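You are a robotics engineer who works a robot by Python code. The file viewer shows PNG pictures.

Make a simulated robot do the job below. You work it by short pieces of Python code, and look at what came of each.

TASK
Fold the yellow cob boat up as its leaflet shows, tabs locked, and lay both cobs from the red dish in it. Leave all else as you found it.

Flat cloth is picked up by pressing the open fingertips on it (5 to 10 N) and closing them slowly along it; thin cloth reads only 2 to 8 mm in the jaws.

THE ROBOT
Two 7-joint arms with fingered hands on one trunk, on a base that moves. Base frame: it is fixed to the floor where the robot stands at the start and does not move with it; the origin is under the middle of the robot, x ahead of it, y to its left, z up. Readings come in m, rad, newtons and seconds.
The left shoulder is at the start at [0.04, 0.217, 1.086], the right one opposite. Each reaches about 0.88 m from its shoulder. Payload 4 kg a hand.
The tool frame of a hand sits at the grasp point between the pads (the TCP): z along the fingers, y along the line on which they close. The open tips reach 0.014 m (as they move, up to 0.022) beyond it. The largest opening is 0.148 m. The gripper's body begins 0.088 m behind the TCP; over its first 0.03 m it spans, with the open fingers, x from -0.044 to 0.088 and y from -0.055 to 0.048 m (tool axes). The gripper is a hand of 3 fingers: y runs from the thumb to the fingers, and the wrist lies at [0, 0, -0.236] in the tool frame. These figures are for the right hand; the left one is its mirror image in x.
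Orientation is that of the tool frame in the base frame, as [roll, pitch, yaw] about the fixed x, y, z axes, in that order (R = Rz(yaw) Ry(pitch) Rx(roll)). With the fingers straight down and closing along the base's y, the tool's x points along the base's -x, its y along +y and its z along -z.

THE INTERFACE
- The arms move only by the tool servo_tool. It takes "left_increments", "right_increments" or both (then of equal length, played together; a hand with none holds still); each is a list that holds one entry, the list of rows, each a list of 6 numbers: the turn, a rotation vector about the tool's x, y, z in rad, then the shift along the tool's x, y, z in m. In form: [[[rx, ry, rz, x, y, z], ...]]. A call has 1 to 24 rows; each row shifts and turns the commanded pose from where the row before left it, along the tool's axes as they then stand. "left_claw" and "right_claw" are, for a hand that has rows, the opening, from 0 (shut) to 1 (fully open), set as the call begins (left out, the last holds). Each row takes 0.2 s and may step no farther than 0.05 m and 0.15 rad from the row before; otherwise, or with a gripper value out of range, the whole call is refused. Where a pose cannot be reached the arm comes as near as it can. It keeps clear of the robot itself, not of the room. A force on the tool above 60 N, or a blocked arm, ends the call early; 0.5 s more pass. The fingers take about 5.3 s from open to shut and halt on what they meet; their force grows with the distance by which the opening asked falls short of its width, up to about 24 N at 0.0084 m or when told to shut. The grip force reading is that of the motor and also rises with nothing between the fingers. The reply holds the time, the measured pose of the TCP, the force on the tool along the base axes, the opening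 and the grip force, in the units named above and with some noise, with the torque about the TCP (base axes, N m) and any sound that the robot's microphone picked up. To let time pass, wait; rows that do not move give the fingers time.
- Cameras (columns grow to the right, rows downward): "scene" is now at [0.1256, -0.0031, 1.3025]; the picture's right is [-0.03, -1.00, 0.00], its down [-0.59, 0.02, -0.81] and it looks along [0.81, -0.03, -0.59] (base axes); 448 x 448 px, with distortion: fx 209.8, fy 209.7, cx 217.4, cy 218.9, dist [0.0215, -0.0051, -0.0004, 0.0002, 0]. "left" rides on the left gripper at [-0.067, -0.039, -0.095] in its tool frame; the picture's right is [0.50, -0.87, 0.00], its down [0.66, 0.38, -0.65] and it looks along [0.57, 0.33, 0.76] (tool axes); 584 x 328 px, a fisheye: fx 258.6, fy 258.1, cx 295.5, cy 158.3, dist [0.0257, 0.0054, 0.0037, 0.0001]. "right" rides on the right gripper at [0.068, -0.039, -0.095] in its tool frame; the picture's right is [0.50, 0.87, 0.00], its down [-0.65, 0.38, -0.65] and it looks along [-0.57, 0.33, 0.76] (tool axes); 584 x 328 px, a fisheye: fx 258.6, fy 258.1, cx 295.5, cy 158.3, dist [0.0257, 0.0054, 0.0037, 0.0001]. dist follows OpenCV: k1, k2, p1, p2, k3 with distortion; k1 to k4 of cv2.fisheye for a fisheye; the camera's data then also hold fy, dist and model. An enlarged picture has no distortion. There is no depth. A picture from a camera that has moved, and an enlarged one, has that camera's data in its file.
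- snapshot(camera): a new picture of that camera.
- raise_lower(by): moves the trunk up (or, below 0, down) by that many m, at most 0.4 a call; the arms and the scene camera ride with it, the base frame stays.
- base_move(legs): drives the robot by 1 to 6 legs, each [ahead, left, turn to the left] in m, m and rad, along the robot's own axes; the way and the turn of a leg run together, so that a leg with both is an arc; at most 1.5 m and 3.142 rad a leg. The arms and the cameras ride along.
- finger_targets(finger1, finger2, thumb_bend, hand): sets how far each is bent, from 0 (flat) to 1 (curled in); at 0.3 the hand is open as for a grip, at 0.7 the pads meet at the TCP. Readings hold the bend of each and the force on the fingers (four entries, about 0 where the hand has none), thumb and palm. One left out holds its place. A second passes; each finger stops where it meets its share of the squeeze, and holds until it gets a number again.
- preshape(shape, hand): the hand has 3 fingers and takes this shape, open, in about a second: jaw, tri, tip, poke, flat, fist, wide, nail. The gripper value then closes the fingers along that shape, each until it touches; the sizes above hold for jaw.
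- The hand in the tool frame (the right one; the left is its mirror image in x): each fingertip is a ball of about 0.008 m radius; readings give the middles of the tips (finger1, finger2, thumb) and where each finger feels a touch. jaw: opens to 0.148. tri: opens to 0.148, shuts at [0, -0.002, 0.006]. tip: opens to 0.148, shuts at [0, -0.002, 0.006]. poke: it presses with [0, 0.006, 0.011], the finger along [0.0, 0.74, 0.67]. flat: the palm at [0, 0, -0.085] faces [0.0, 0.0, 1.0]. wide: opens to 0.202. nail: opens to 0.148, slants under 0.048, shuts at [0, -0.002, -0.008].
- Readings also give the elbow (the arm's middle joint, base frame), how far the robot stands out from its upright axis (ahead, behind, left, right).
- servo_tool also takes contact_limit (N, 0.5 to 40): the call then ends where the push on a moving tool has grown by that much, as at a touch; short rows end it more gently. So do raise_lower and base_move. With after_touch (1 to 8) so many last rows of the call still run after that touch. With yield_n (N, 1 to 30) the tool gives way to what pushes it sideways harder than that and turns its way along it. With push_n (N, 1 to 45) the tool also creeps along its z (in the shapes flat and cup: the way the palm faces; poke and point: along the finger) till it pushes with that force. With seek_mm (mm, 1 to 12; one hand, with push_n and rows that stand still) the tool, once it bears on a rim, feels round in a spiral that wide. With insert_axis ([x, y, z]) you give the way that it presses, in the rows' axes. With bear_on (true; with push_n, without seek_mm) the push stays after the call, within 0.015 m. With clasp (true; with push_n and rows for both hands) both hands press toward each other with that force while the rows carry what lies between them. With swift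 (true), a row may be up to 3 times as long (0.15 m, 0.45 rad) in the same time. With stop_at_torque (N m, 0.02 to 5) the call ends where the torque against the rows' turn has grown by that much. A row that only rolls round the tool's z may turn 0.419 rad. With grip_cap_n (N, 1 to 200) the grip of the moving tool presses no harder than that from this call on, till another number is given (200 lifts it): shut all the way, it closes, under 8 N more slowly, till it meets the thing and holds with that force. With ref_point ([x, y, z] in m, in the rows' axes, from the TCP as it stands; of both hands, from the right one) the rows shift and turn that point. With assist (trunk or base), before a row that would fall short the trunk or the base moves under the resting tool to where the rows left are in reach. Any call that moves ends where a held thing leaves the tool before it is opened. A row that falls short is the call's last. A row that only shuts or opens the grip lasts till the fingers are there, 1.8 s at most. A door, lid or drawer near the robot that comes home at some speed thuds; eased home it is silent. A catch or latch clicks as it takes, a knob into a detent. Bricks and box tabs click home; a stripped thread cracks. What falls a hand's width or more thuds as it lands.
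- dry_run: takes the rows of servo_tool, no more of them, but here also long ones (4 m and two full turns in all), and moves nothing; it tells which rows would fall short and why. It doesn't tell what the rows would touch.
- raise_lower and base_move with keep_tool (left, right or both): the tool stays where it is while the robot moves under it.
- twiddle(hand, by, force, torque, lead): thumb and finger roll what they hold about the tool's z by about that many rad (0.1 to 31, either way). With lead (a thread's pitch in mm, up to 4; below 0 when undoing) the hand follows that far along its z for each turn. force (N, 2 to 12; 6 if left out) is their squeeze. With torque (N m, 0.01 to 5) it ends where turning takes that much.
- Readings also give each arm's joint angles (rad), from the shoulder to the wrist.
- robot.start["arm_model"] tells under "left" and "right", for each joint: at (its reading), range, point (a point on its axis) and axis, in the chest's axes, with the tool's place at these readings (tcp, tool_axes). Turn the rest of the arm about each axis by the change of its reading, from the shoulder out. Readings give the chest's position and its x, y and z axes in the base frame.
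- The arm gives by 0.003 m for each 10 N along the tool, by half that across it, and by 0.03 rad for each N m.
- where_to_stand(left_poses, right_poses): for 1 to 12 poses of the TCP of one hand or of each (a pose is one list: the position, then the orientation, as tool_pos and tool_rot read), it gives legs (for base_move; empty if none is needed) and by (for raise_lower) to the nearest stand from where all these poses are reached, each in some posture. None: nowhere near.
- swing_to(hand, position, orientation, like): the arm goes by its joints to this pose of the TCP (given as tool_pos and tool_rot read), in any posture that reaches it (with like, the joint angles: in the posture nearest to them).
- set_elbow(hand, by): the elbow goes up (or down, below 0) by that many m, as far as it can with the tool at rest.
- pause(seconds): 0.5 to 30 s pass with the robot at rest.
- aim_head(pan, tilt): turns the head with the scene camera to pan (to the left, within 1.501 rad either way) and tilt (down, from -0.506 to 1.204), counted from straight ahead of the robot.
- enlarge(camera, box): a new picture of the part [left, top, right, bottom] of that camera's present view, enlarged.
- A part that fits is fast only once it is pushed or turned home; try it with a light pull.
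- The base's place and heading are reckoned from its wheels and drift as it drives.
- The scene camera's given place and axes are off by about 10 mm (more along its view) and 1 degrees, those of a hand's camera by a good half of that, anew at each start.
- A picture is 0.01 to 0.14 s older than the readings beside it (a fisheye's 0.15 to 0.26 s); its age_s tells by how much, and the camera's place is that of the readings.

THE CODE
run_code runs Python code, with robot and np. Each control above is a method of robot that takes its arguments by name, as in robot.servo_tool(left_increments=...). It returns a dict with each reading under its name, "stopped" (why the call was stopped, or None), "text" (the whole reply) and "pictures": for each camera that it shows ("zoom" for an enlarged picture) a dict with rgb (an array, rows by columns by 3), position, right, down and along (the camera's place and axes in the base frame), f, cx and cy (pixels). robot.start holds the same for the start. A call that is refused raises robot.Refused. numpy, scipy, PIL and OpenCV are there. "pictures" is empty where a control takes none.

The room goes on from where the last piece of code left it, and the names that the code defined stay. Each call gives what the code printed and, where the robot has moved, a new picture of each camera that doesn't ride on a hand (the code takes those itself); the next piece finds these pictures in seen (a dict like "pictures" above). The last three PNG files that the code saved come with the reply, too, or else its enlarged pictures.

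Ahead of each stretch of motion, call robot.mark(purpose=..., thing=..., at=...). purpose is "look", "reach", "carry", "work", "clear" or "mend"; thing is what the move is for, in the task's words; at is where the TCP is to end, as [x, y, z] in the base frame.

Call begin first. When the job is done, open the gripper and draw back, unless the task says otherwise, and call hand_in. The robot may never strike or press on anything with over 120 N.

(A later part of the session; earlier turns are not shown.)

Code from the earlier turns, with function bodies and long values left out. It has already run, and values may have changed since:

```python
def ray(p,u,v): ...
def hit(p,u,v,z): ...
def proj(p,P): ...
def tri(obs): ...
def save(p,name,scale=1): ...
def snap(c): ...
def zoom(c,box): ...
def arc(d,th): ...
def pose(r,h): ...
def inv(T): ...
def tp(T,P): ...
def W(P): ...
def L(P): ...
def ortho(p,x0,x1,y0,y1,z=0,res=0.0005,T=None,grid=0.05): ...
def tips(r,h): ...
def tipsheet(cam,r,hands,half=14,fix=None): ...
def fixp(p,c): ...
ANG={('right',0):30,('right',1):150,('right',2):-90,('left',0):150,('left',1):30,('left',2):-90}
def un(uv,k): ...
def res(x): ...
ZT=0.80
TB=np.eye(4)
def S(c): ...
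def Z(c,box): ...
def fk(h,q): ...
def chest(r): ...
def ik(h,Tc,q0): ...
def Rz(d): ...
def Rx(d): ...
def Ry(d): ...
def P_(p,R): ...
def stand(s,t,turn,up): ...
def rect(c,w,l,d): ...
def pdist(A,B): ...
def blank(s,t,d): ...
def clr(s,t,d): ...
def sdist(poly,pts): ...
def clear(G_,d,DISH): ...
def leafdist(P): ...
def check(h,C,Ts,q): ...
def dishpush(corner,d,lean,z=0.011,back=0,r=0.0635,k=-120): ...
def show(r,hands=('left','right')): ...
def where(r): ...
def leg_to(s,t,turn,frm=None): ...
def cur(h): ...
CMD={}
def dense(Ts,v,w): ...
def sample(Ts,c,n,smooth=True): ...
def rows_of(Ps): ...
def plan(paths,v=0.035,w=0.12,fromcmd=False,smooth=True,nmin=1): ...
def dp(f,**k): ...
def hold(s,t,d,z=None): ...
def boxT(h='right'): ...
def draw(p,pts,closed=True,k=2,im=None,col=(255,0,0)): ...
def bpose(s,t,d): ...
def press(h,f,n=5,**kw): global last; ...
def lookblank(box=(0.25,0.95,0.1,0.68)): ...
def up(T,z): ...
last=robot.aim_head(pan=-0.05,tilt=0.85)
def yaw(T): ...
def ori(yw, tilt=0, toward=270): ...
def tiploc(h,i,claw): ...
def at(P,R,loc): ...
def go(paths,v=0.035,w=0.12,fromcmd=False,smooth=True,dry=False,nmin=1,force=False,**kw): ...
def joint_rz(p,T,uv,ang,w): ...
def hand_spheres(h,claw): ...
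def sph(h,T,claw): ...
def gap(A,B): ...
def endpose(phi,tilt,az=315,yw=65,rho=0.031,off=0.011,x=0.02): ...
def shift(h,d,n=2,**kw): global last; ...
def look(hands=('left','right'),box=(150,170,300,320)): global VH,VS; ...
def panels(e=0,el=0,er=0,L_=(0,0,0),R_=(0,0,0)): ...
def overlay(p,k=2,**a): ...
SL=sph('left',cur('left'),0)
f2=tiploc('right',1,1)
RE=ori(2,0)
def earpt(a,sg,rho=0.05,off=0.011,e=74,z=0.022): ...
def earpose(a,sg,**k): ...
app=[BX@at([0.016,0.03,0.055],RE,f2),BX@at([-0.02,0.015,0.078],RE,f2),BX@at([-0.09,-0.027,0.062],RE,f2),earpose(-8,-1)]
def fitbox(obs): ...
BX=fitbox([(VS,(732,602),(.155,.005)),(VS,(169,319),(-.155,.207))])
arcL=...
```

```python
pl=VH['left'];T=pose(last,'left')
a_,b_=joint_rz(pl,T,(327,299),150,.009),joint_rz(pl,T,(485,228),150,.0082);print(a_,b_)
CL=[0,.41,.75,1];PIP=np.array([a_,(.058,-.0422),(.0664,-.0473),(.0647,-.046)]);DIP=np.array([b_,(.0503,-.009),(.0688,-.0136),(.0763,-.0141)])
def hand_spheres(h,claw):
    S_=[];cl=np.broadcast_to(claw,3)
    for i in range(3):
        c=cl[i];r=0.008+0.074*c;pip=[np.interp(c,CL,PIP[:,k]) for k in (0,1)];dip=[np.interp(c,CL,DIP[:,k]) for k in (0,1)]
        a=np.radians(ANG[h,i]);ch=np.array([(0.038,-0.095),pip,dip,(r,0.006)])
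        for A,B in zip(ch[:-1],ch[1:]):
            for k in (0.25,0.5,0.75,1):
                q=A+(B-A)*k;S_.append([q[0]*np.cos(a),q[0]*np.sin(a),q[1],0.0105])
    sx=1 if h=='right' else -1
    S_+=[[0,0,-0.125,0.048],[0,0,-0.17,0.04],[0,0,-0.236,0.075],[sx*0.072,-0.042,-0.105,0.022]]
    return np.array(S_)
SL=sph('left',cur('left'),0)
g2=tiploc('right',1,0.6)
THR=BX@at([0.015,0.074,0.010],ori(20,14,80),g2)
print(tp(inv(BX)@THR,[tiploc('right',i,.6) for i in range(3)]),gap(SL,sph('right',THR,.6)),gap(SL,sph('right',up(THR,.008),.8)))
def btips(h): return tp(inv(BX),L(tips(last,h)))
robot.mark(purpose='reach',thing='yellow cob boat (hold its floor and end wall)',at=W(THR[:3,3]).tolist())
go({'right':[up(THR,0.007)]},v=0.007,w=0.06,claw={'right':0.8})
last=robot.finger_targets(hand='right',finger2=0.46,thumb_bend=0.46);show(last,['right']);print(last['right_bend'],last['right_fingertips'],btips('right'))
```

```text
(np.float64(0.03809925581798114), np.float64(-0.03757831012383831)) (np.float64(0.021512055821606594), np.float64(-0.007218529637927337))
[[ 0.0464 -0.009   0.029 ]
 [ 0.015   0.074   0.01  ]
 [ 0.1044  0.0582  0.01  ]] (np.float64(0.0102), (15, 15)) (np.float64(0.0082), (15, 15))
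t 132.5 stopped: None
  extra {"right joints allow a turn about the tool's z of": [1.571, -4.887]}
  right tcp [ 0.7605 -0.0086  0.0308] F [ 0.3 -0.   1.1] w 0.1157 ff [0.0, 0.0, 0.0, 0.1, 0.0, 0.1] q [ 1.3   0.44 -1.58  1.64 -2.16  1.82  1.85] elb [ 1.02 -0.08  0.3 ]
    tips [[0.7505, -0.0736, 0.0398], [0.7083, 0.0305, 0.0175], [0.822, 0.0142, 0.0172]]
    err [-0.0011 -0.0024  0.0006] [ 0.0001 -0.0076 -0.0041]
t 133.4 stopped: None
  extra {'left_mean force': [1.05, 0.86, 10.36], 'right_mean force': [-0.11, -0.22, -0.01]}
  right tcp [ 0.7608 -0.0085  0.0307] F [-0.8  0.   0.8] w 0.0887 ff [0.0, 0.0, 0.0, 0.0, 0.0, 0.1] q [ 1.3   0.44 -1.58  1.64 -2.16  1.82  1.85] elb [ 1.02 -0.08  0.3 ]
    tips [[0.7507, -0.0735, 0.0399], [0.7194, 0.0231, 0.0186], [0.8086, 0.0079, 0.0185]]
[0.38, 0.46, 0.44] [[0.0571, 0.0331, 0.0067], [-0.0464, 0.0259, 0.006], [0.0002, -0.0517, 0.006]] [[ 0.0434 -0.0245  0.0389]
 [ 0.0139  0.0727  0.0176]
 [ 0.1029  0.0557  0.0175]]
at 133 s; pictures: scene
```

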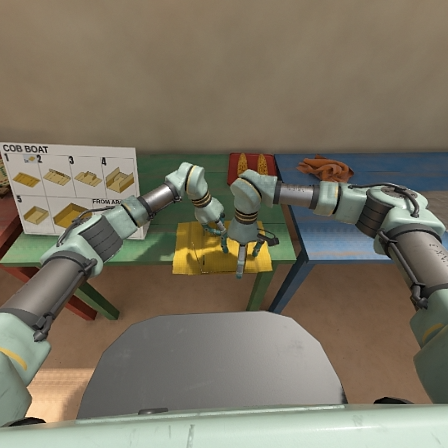

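```python
go({'right':[up(THR,-0.008)]},v=0.003,contact_limit=6,fromcmd=True,quiet=True)
shift('right',[0,0,-0.005]);print(btips('right'))
SR=sph('right',cur('right'),[.78,.6,.6])
hl=tiploc('left',0,0.5)
def wallpose(th,y,tilt=30,rho=0.078,off=0.011):
    f=np.radians(th);return BX@at([-0.0635-rho*np.cos(f)-off*np.sin(f),y,0.001+rho*np.sin(f)-off*np.cos(f)],ori(60,tilt,180),hl)
CMD['left']=up(cur('left'),-0.003)
app=[BX@P_([-0.025,0.152,0.055],ori(60,24,170)),BX@P_([-0.10,0.125,0.085],ori(60,27,178)),BX@at([-0.185,0.04,0.03],ori(60,30,180),hl),BX@at([-0.170,0.024,-0.012],ori(60,30,180),hl)]
lift=[wallpose(0,0.024),wallpose(20,0.03),wallpose(45,0.07),wallpose(70,0.115),wallpose(94,0.145)]
print([gap(SR,sph('left',T,.5)) for T in app+lift])
Ps=go({'left':app+lift},dry=True,v=0.018,fromcmd=True)
check('left',inv(TB)@chest(last),Ps['left'][::3],last['left_joint angles'])
robot.mark(purpose='reach',thing='yellow cob boat (left side wall)',at=W(app[-1][:3,3]).tolist())
go({'left':app},v=0.018,claw={'left':0.5},fromcmd=True)
print(btips('left'),last['right_finger forces'],last['right_ft_force'])
look()
```

```text
t 136.0 stopped: None
  extra {'right_touch': [None, [-0.048, 0.0231, 0.0147], [-0.0053, -0.0559, 0.014]], "right joints allow a turn about the tool's z of": [1.571, -4.887]}
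  right tcp [ 0.7607 -0.0068  0.0233] F [ 1.9 -1.   8.9] w 0.088 ff [0.0, 7.5, 0.1, 0.1, 2.0, 0.0] q [ 1.29  0.44 -1.58  1.63 -2.17  1.8   1.85] elb [ 1.02 -0.07  0.3 ]
    tips [[0.7507, -0.0718, 0.0319], [0.7197, 0.0237, 0.0121], [0.809, 0.0104, 0.0108]]
[[ 0.0433 -0.0228  0.0309]
 [ 0.0142  0.0732  0.0111]
 [ 0.1033  0.0582  0.0098]]
[(np.float64(0.0027), (15, 22)), (np.float64(0.0705), (15, 23)), (np.float64(0.1148), (15, 35)), (np.float64(0.1008), (19, 35)), (np.float64(0.0727), (19, 35)), (np.float64(0.0718), (17, 35)), (np.float64(0.0607), (15, 35)), (np.float64(0.0447), (13, 23)), (np.float64(0.0214), (12, 23))]
28 rows; every row is in reach
[0.703 0.102 0.014] err 0.0000 [ 1.11  0.14 -1.19  1.08 -2.3   1.66 -0.19] reach 0.584 elb [ 0.43 -0.09  0.24] leaf: fore 0.198 up 0.279 hand 0.206
[0.676 0.101 0.058] err 0.0000 [ 1.15  0.25 -1.16  1.23 -2.26  1.71 -0.2 ] reach 0.563 elb [ 0.39 -0.09  0.25] leaf: fore 0.189 up 0.288 hand 0.191
[0.627 0.086 0.082] err 0.0000 [ 1.12  0.42 -1.1   1.44 -2.24  1.73 -0.17] reach 0.526 elb [ 0.33 -0.11  0.25] leaf: fore 0.180 up 0.306 hand 0.171
[0.589 0.056 0.084] err 0.0000 [ 1.05  0.56 -1.05  1.63 -2.22  1.71 -0.14] reach 0.489 elb [ 0.29 -0.14  0.24] leaf: fore 0.191 up 0.327 hand 0.160
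[0.561 0.004 0.069] err 0.0000 [ 0.92  0.7  -0.99  1.85 -2.21  1.65 -0.07] reach 0.441 elb [ 0.24 -0.19  0.22] leaf: fore 0.221 up 0.356 hand 0.165
[ 0.564 -0.025  0.029] err 0.0000 [ 0.8   0.73 -1.    1.91 -2.26  1.57 -0.03] reach 0.426 elb [ 0.24 -0.21  0.2 ] leaf: fore 0.224 up 0.363 hand 0.170
[ 0.601 -0.027  0.021] err 0.0000 [ 0.8   0.64 -1.03  1.91 -2.33  1.57  0.04] reach 0.426 elb [ 0.26 -0.2   0.19] leaf: fore 0.226 up 0.344 hand 0.193
[ 0.608 -0.001  0.066] err 0.0000 [ 0.92  0.61 -1.02  1.87 -2.28  1.65  0.03] reach 0.436 elb [ 0.27 -0.17  0.21] leaf: fore 0.230 up 0.334 hand 0.199
[0.627 0.043 0.091] err 0.0000 [ 1.03  0.51 -1.03  1.7  -2.25  1.69 -0.04] reach 0.475 elb [ 0.3  -0.14  0.23] leaf: fore 0.213 up 0.317 hand 0.195
[0.657 0.083 0.105] err 0.0000 [ 1.11  0.39 -1.05  1.5  -2.24  1.7  -0.1 ] reach 0.515 elb [ 0.34 -0.11  0.25] leaf: fore 0.203 up 0.302 hand 0.197
t 140.4 stopped: None
  extra {'right_touch': [None, [-0.0509, 0.0226, 0.0143], [-0.0049, -0.0557, 0.0148]], "left joints allow a turn about the tool's z of": [3.316, -3.491]}
  left tcp [ 0.5728 -0.0289  0.0186] F [-0.2  0.4  0.2] w 0.0754 ff [0.0, 0.0, 0.0, 0.0, 0.0, 0.0] q [ 0.79  0.72 -1.02  1.93 -2.28  1.54  0.  ] elb [ 0.24 -0.21  0.19]
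    tips [[0.5356, -0.0297, -0.0095], [0.5967, -0.0678, 0.0249], [0.594, 0.0103, 0.0248]]
    err [ 0.0004 -0.0004  0.0019] [0.0024 0.0012 0.    ]
[[-0.1709  0.0236 -0.0105]
 [-0.1106 -0.0158  0.0239]
 [-0.1116  0.0623  0.0238]] [0.1, 6.3, 0.0, 0.0, 5.5, 0.0] [0.9, -1.9, 11.8]
at 140 s; pictures: scene, a.png, b.png, c.png
```

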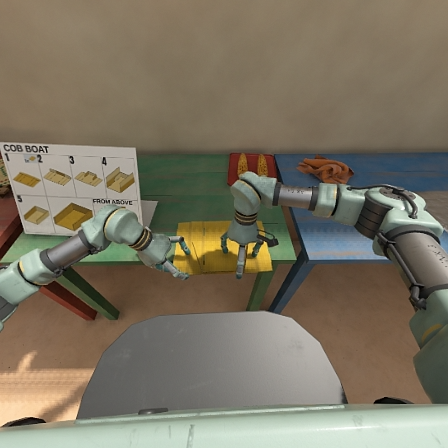

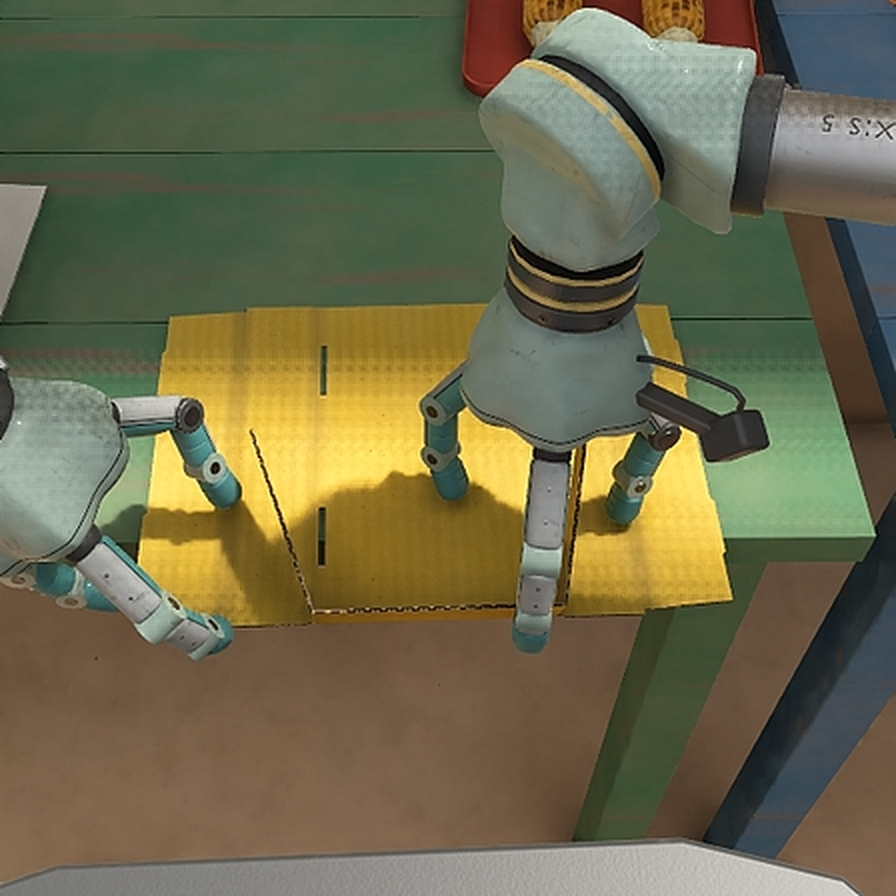

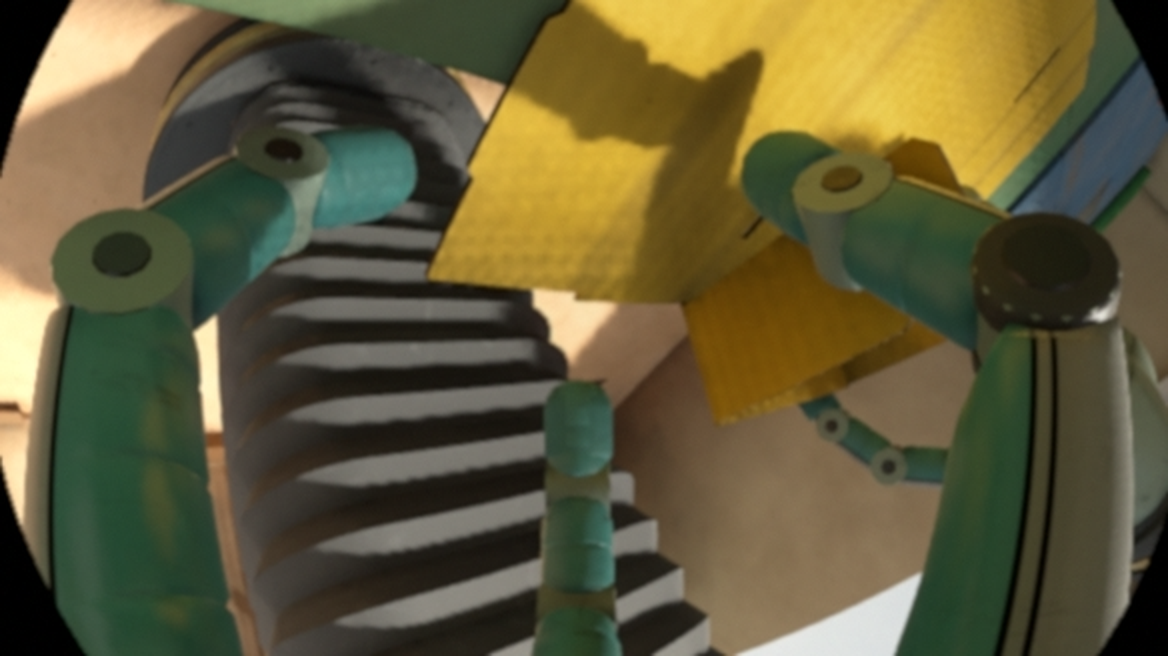

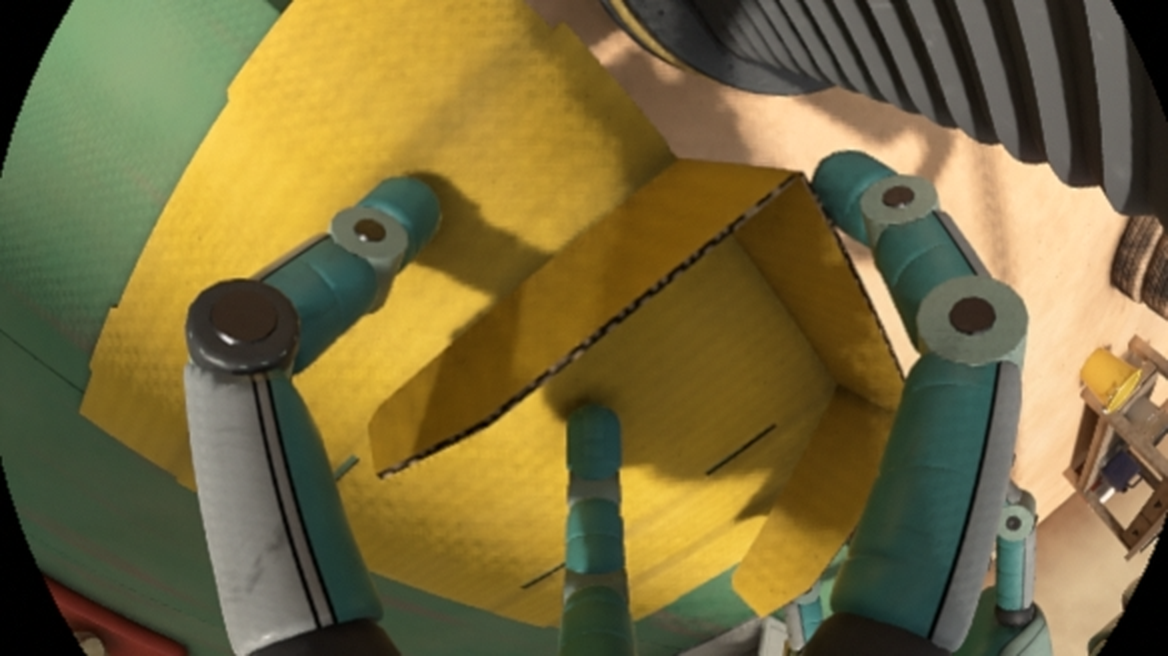

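```python
robot.mark(purpose='work',thing='yellow cob boat (raise the left side wall)',at=W(lift[-1][:3,3]).tolist())
go({'left':lift[:3]+[wallpose(62,0.10)]},v=0.011,fromcmd=True)
print(btips('left'),last['right_finger forces'],last['right_ft_force'])
look()
save(overlay(VS,e=74,er=78,el=75,L_=(55,10,10)),'a.png')
```

```text
t 143.5 stopped: None
  extra {'left_touch': [[-0.0342, 0.0173, 0.0067], None, None], 'right_touch': [None, [-0.0524, 0.0229, 0.0155], [-0.0054, -0.0552, 0.0148]], "left joints allow a turn about the tool's z of": [3.142, -3.491]}
  left tcp [0.6312 0.0479 0.0946] F [-0.2 -1.4 -1.1] w 0.0749 ff [1.2, 0.0, 0.0, 0.0, 0.0, 0.0] q [ 1.04  0.51 -1.04  1.7  -2.25  1.69 -0.03] elb [ 0.3  -0.13  0.24]
    tips [[0.5955, 0.0477, 0.0675], [0.655, 0.0089, 0.1009], [0.6525, 0.0871, 0.1007]]
    err [ 0.0002 -0.0008  0.0012] [0.0004 0.0012 0.    ]
[[-0.1094  0.0998  0.0665]
 [-0.0507  0.0598  0.0999]
 [-0.0517  0.138   0.0997]] [0.0, 7.1, 0.0, 0.0, 4.8, 0.1] [0.5, -2.1, 11.0]
at 144 s; pictures: scene, b.png, c.png, a.png
```

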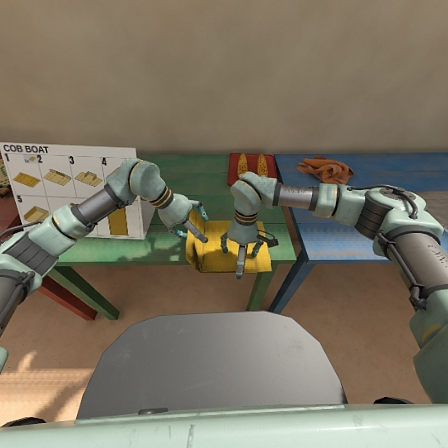

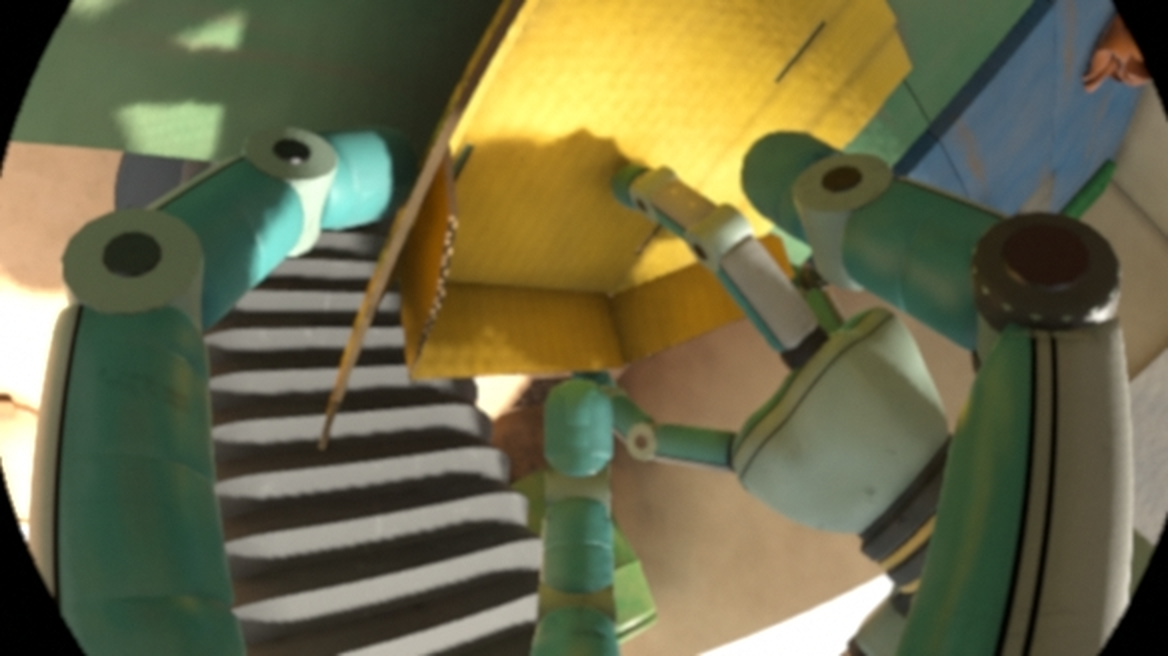

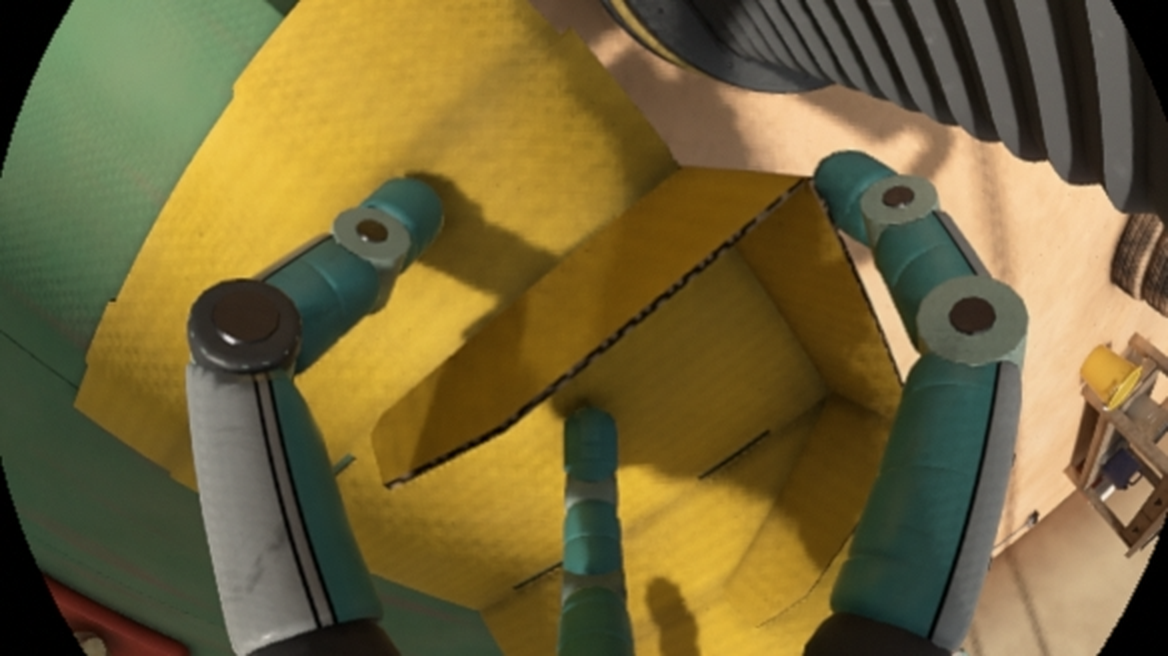

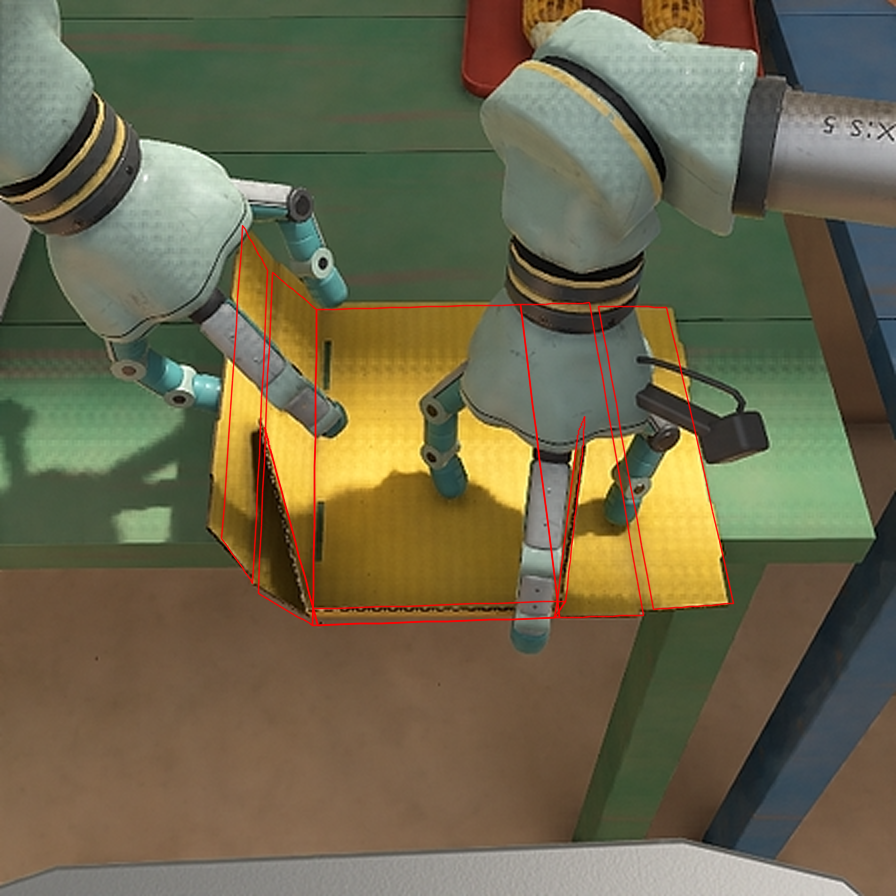

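```python
BX=fitbox([(VS,(731,604),(.155,.005)),(VS,(320,561),(-.0592,.032)),(VS,(328,341),(-.0592,.181)),(VS,(670,308),(.155,.207))])
go({'left':[wallpose(78,0.112),wallpose(94,0.122)]},v=0.009,fromcmd=True)
last=robot.finger_targets(hand='right',finger1=0.455);show(last,['right']);print(last['right_bend'],btips('right'))
look()
save(overlay(VS,e=88,er=78,el=89,L_=(88,6,6)),'a.png')
```

```text
box [ 0.7051 -0.0471] -0.24879299597885174 0.0010901367092381459
t 145.2 stopped: None
  extra {'left_touch': [[-0.0345, 0.0196, 0.0099], None, None], 'right_touch': [None, [-0.053, 0.0233, 0.0146], [-0.0044, -0.0555, 0.015]], "left joints allow a turn about the tool's z of": [2.967, -3.491]}
  left tcp [0.6721 0.0745 0.11  ] F [-1.6 -1.1  0.1] w 0.075 ff [1.0, 0.1, 0.0, 0.0, 0.0, 0.0] q [ 1.12  0.38 -1.07  1.54 -2.24  1.7  -0.07] elb [ 0.35 -0.11  0.25]
    tips [[0.6363, 0.0735, 0.0829], [0.6949, 0.035, 0.1164], [0.6943, 0.1131, 0.116]]
    err [-0.0004 -0.0006  0.0017] [-0.003   0.0024  0.0005]
t 146.6 stopped: None
  extra {'left_mean force': [-0.88, 0.25, 0.16], 'left_touch': [[-0.0355, 0.0187, 0.0112], None, None], 'right_mean force': [0.71, -0.4, 8.81], 'right_touch': [None, [-0.0532, 0.0164, 0.0147], [-0.0036, -0.0541, 0.017]]}
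  right tcp [ 0.7621 -0.0055  0.0245] F [ 3.8 -0.4 14.4] w 0.0796 ff [0.0, 9.0, 0.0, 0.0, 9.8, 0.0] q [ 1.3   0.44 -1.59  1.63 -2.17  1.81  1.85] elb [ 1.02 -0.08  0.3 ]
    tips [[0.7537, -0.0635, 0.0321], [0.724, 0.0301, 0.01], [0.8091, 0.0108, 0.0099]]
[0.43, 0.46, 0.52] [[ 0.0487 -0.0162  0.0311]
 [ 0.0186  0.0772  0.009 ]
 [ 0.1038  0.0583  0.0089]]
at 147 s; pictures: scene, b.png, c.png, a.png
```

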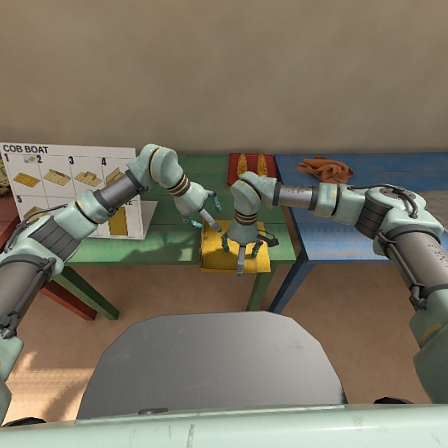

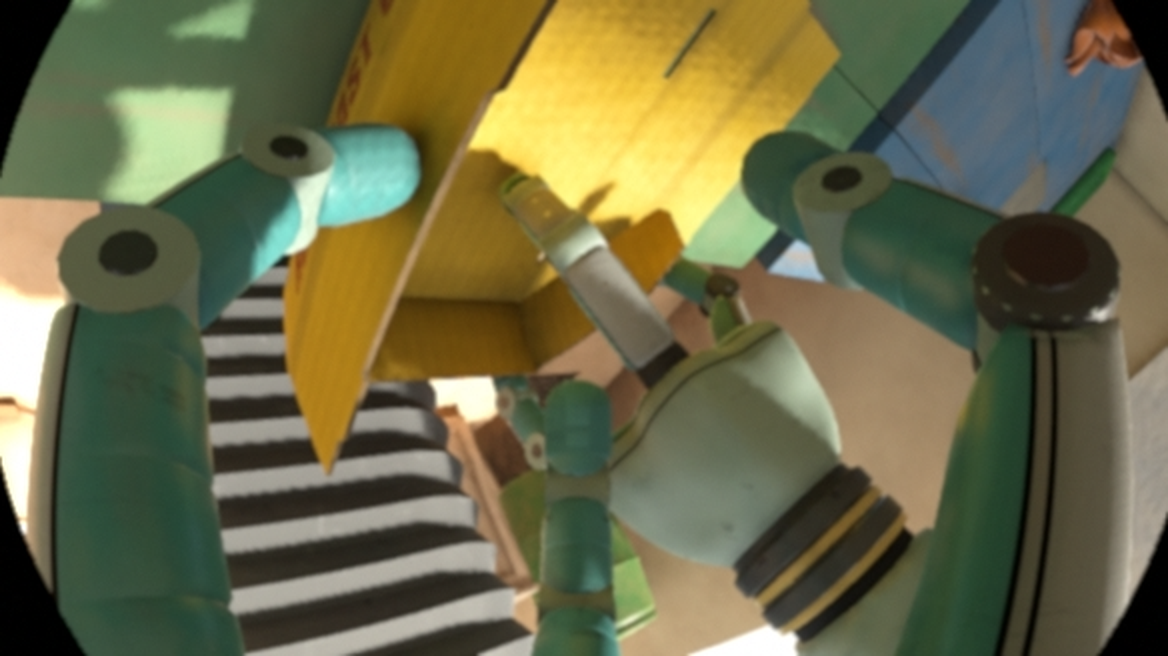

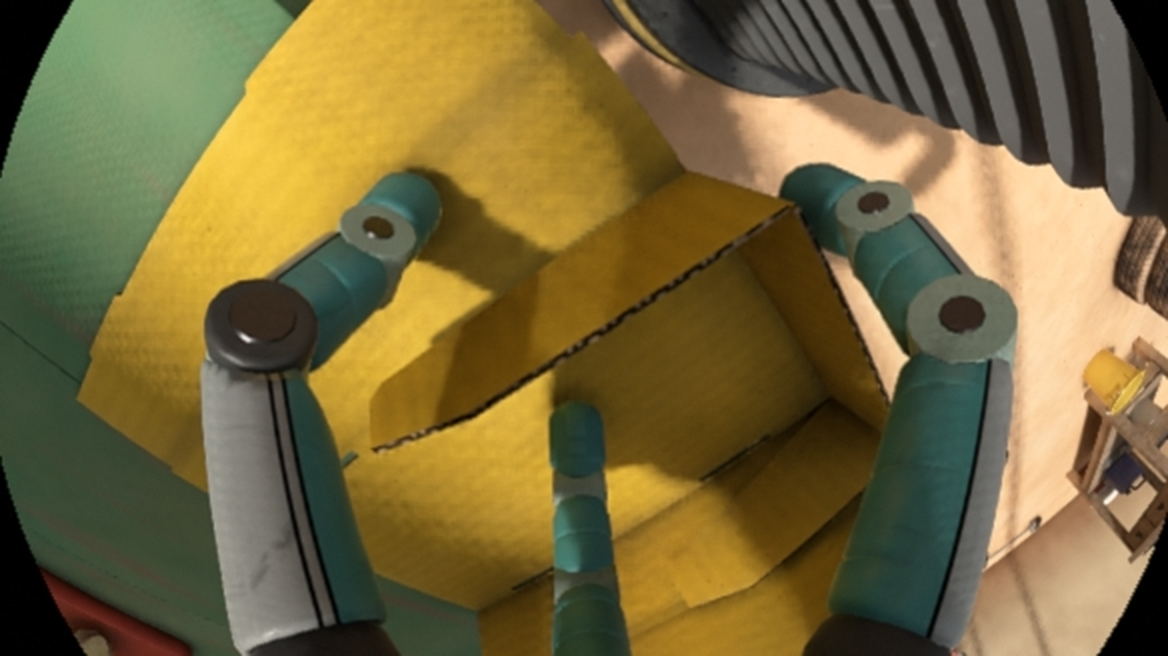

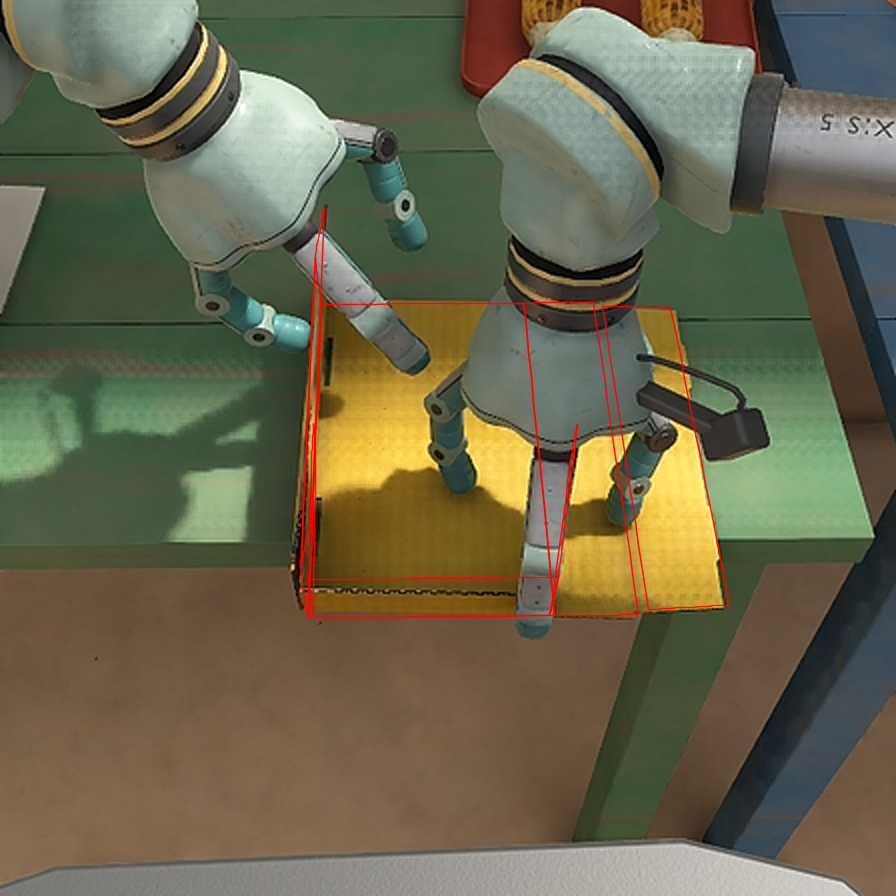

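```python
last=robot.finger_targets(hand='right',finger1=0.485);show(last,['right']);print(last['right_bend'],btips('right'))
def mid(h,claw): return (tiploc(h,1,claw)+tiploc(h,2,claw))/2
ml=mid('left',0.5)
def mL(x,y,z,tilt): return BX@at([x,y,z],ori(60,tilt,180),ml)
pb=[mL(-0.07,0.118,0.114,25),mL(-0.118,0.115,0.10,19),mL(-0.136,0.113,0.08,16)]
for T in pb:
    A=sph('left',T,.5);d=leafdist(A[:,:3]-[0.006,0,0])-A[:,3];print(d.min(),d.argmin())
go({'left':pb},dry=True,fromcmd=True)
look(('right',));save(overlay(VS,e=88,er=78,el=89,L_=(88,6,6)),'a.png')
```

```text
t 148.1 stopped: None
  extra {'left_mean force': [-0.22, 0.68, -0.07], 'left_touch': [[-0.0339, 0.0213, 0.0109], None, None], 'right_mean force': [0.87, -0.34, 9.71], 'right_touch': [None, [-0.0479, 0.0243, 0.0135], [-0.0049, -0.0612, 0.0135]]}
  right tcp [ 0.7606 -0.005   0.0223] F [0.3 2.1 6.7] w 0.0789 ff [0.0, 5.4, 0.0, 0.0, 0.9, 0.0] q [ 1.29  0.44 -1.58  1.63 -2.17  1.8   1.85] elb [ 1.02 -0.08  0.29]
    tips [[0.7525, -0.0573, 0.0278], [0.719, 0.0247, 0.0117], [0.8125, 0.013, 0.0109]]
[0.46, 0.46, 0.45] [[ 0.0475 -0.0101  0.0268]
 [ 0.0136  0.0718  0.0107]
 [ 0.1072  0.0605  0.0099]]
0.08246151666009977 39
0.05244170555039452 39
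0.03899644995250992 39
4 rows; every row is in reach
at 148 s; pictures: scene, b.png, a.png
```

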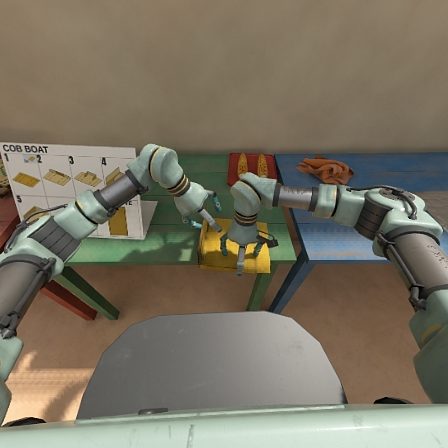

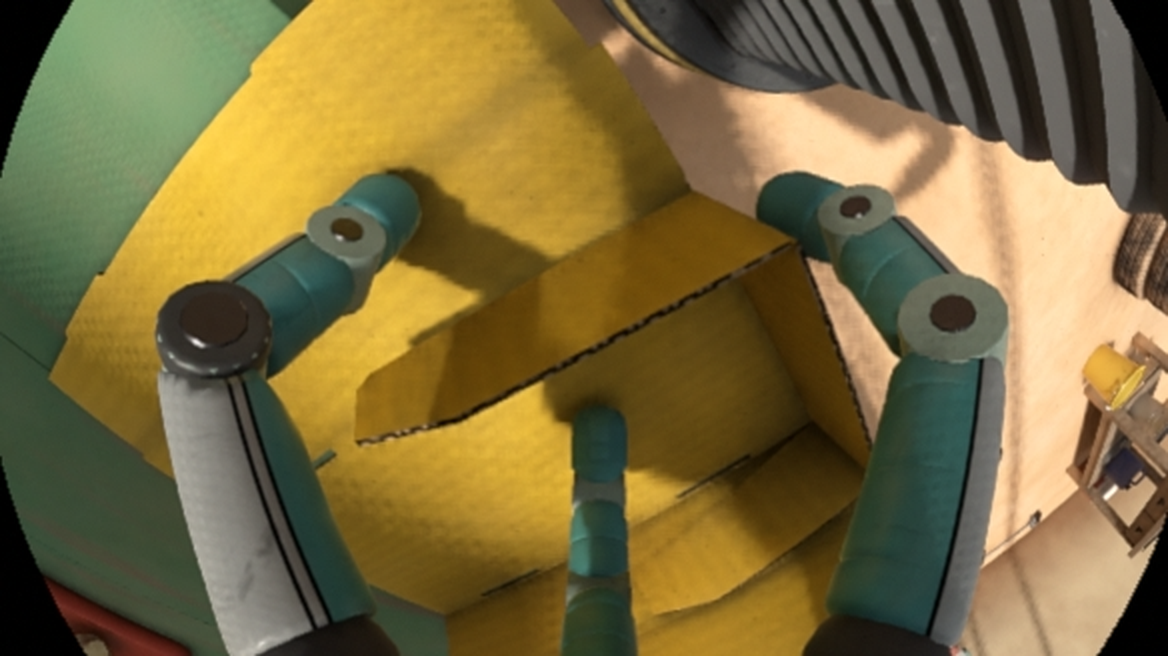

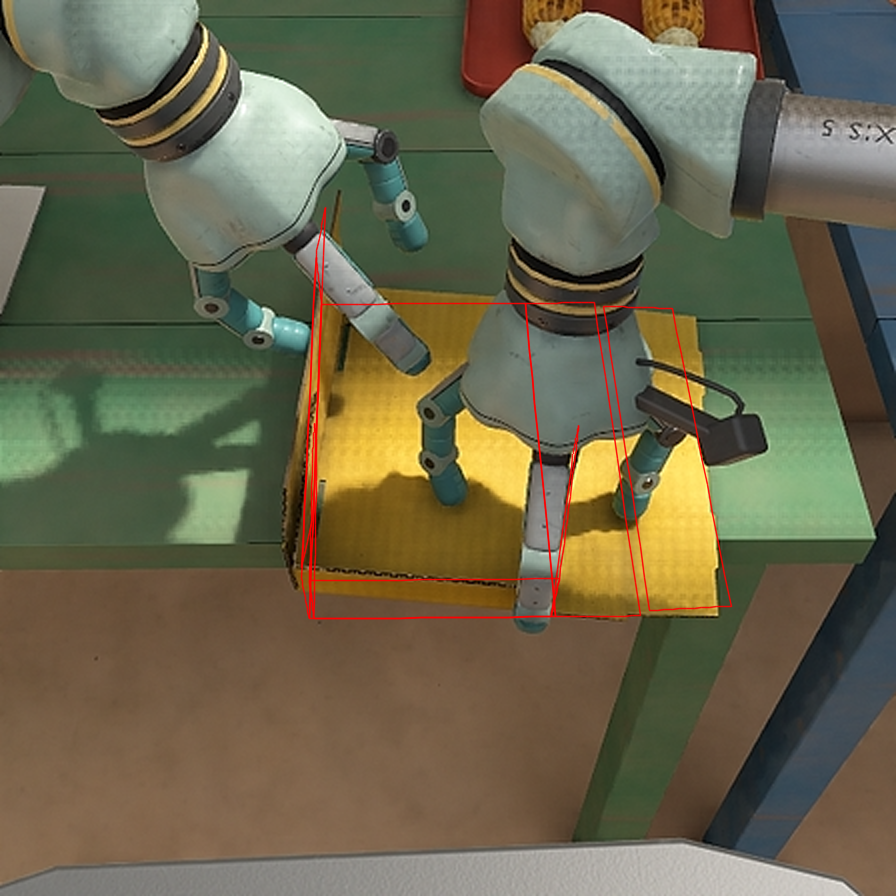

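```python
last=robot.servo_tool(right_increments=[[[0]*6]],right_claw=0.57);show(last,['right']);print(last['right_bend'],btips('right'))
look(('right',))
save(ortho(VS,0.58,0.9,-0.1,0.2,0.0025,res=0.0004),'c.png')
```

```text
t 149.3 stopped: None
  extra {'left_mean force': [-0.67, 0.72, 0.43], 'left_touch': [[-0.0336, 0.0191, 0.0113], None, None], 'right_mean force': [2.98, -1.15, 7.78], 'right_touch': [[0.0307, 0.0198, 0.004], None, [-0.0048, -0.0526, 0.0148]], "right joints allow a turn about the tool's z of": [1.571, -4.887]}
  right tcp [ 0.7616 -0.0074  0.0218] F [3.3 0.4 7.5] w 0.072 ff [1.9, 0.0, 0.0, 0.0, 8.2, 0.0] q [ 1.3   0.44 -1.59  1.62 -2.17  1.81  1.85] elb [ 1.02 -0.07  0.3 ]
    tips [[0.7535, -0.05, 0.0259], [0.7347, 0.012, 0.0129], [0.8075, 0.0083, 0.0107]]
[0.51, 0.56, 0.48] [[ 0.0484 -0.0027  0.0249]
 [ 0.0294  0.0591  0.0119]
 [ 0.1022  0.0558  0.0097]]
at 149 s; pictures: scene, a.png, b.png, c.png
```

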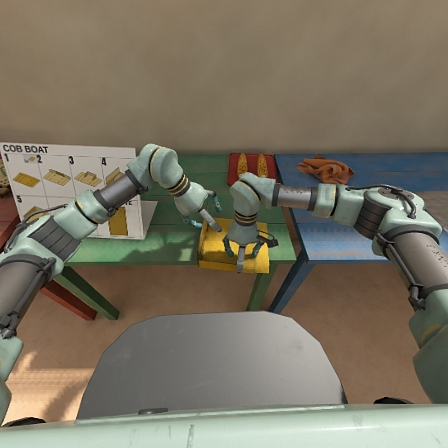

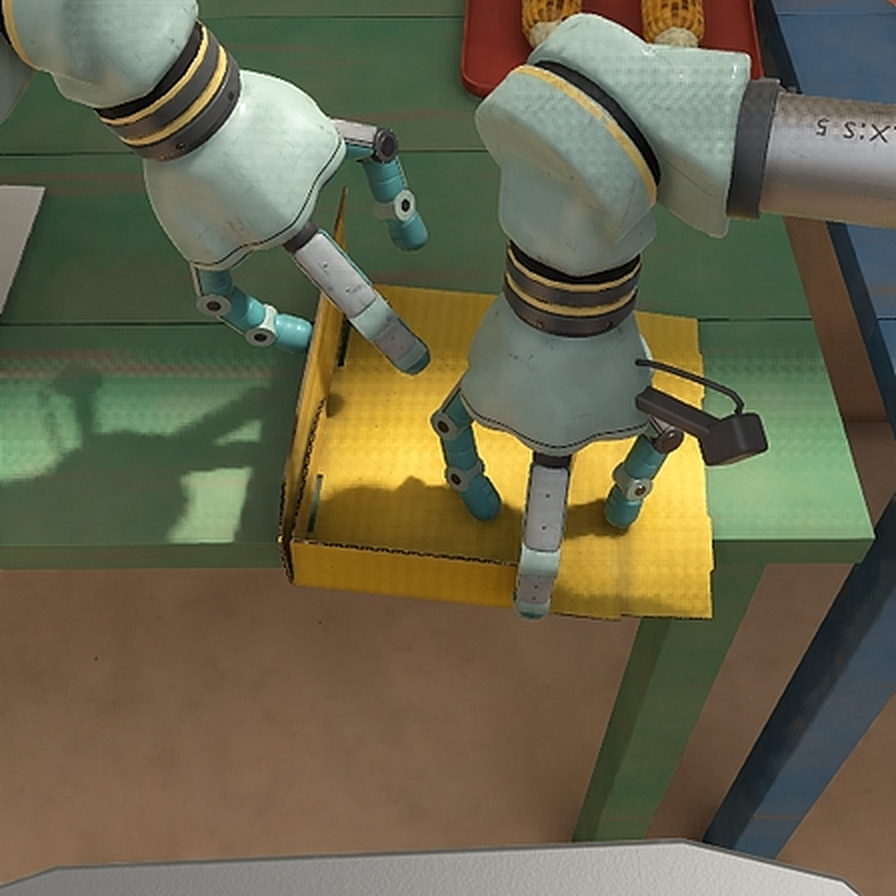

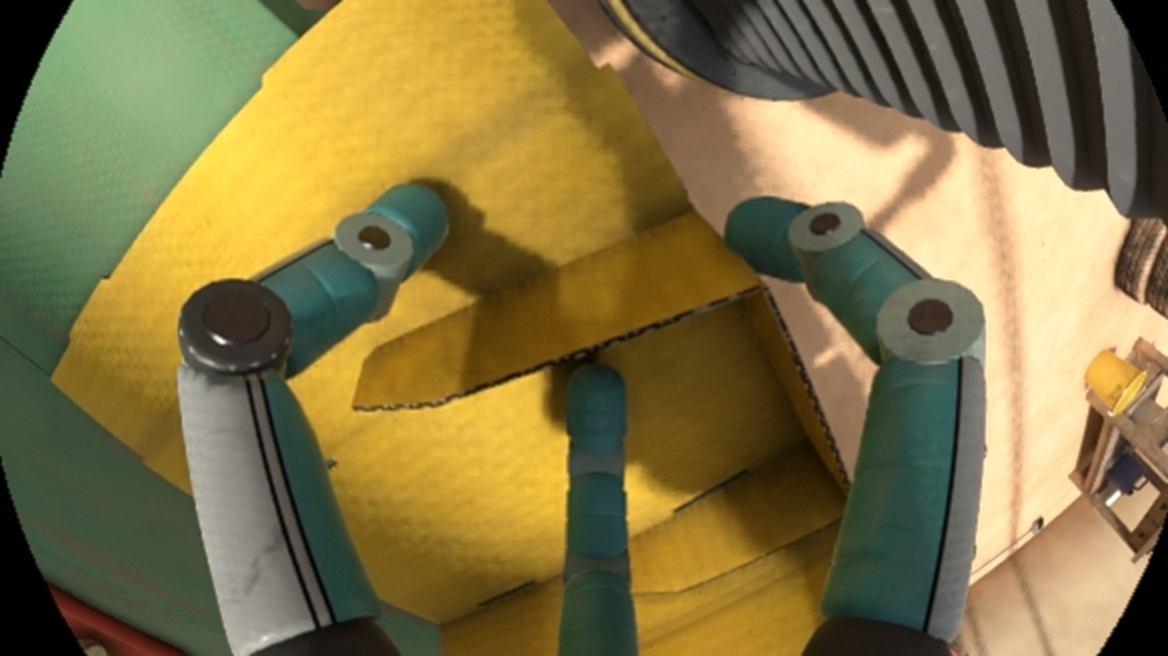

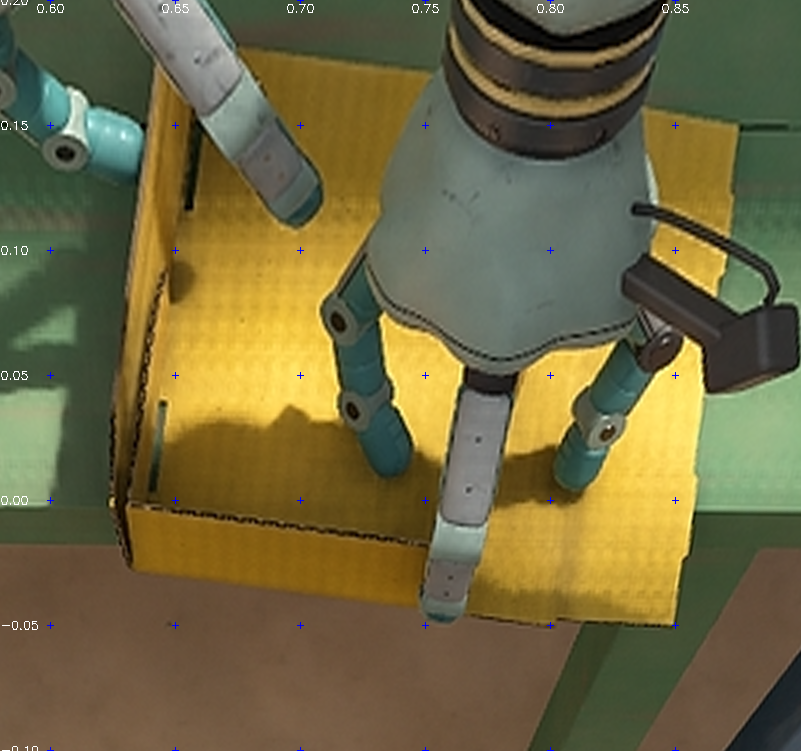

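```python
for i in range(2):
    last=robot.pause(seconds=0.5);print(last['right_bend'],last['right_grip_width'],last['right_finger forces'],last['right_finger_force'],last['right_mean force']);print(btips('right'))
look(('right',))
save(ortho(VS,0.58,0.9,-0.1,0.2,0.0025,res=0.0004),'c.png')
```

```text
[0.5, 0.54, 0.48] 0.0744 [0.5, 0.4, 0.0, 0.0, 7.8, 0.0] 1.0 [3.15, -1.97, 7.2]
[[ 0.0487 -0.0041  0.0248]
 [ 0.0261  0.0625  0.0113]
 [ 0.1021  0.0558  0.0097]]
[0.5, 0.54, 0.48] 0.0748 [0.3, 1.6, 0.0, 0.0, 6.8, 0.0] 0.3 [2.66, -2.04, 7.6]
[[ 0.0494 -0.0048  0.0251]
 [ 0.0256  0.0616  0.0108]
 [ 0.1018  0.0556  0.0097]]
at 150 s; pictures: scene, a.png, b.png, c.png
```

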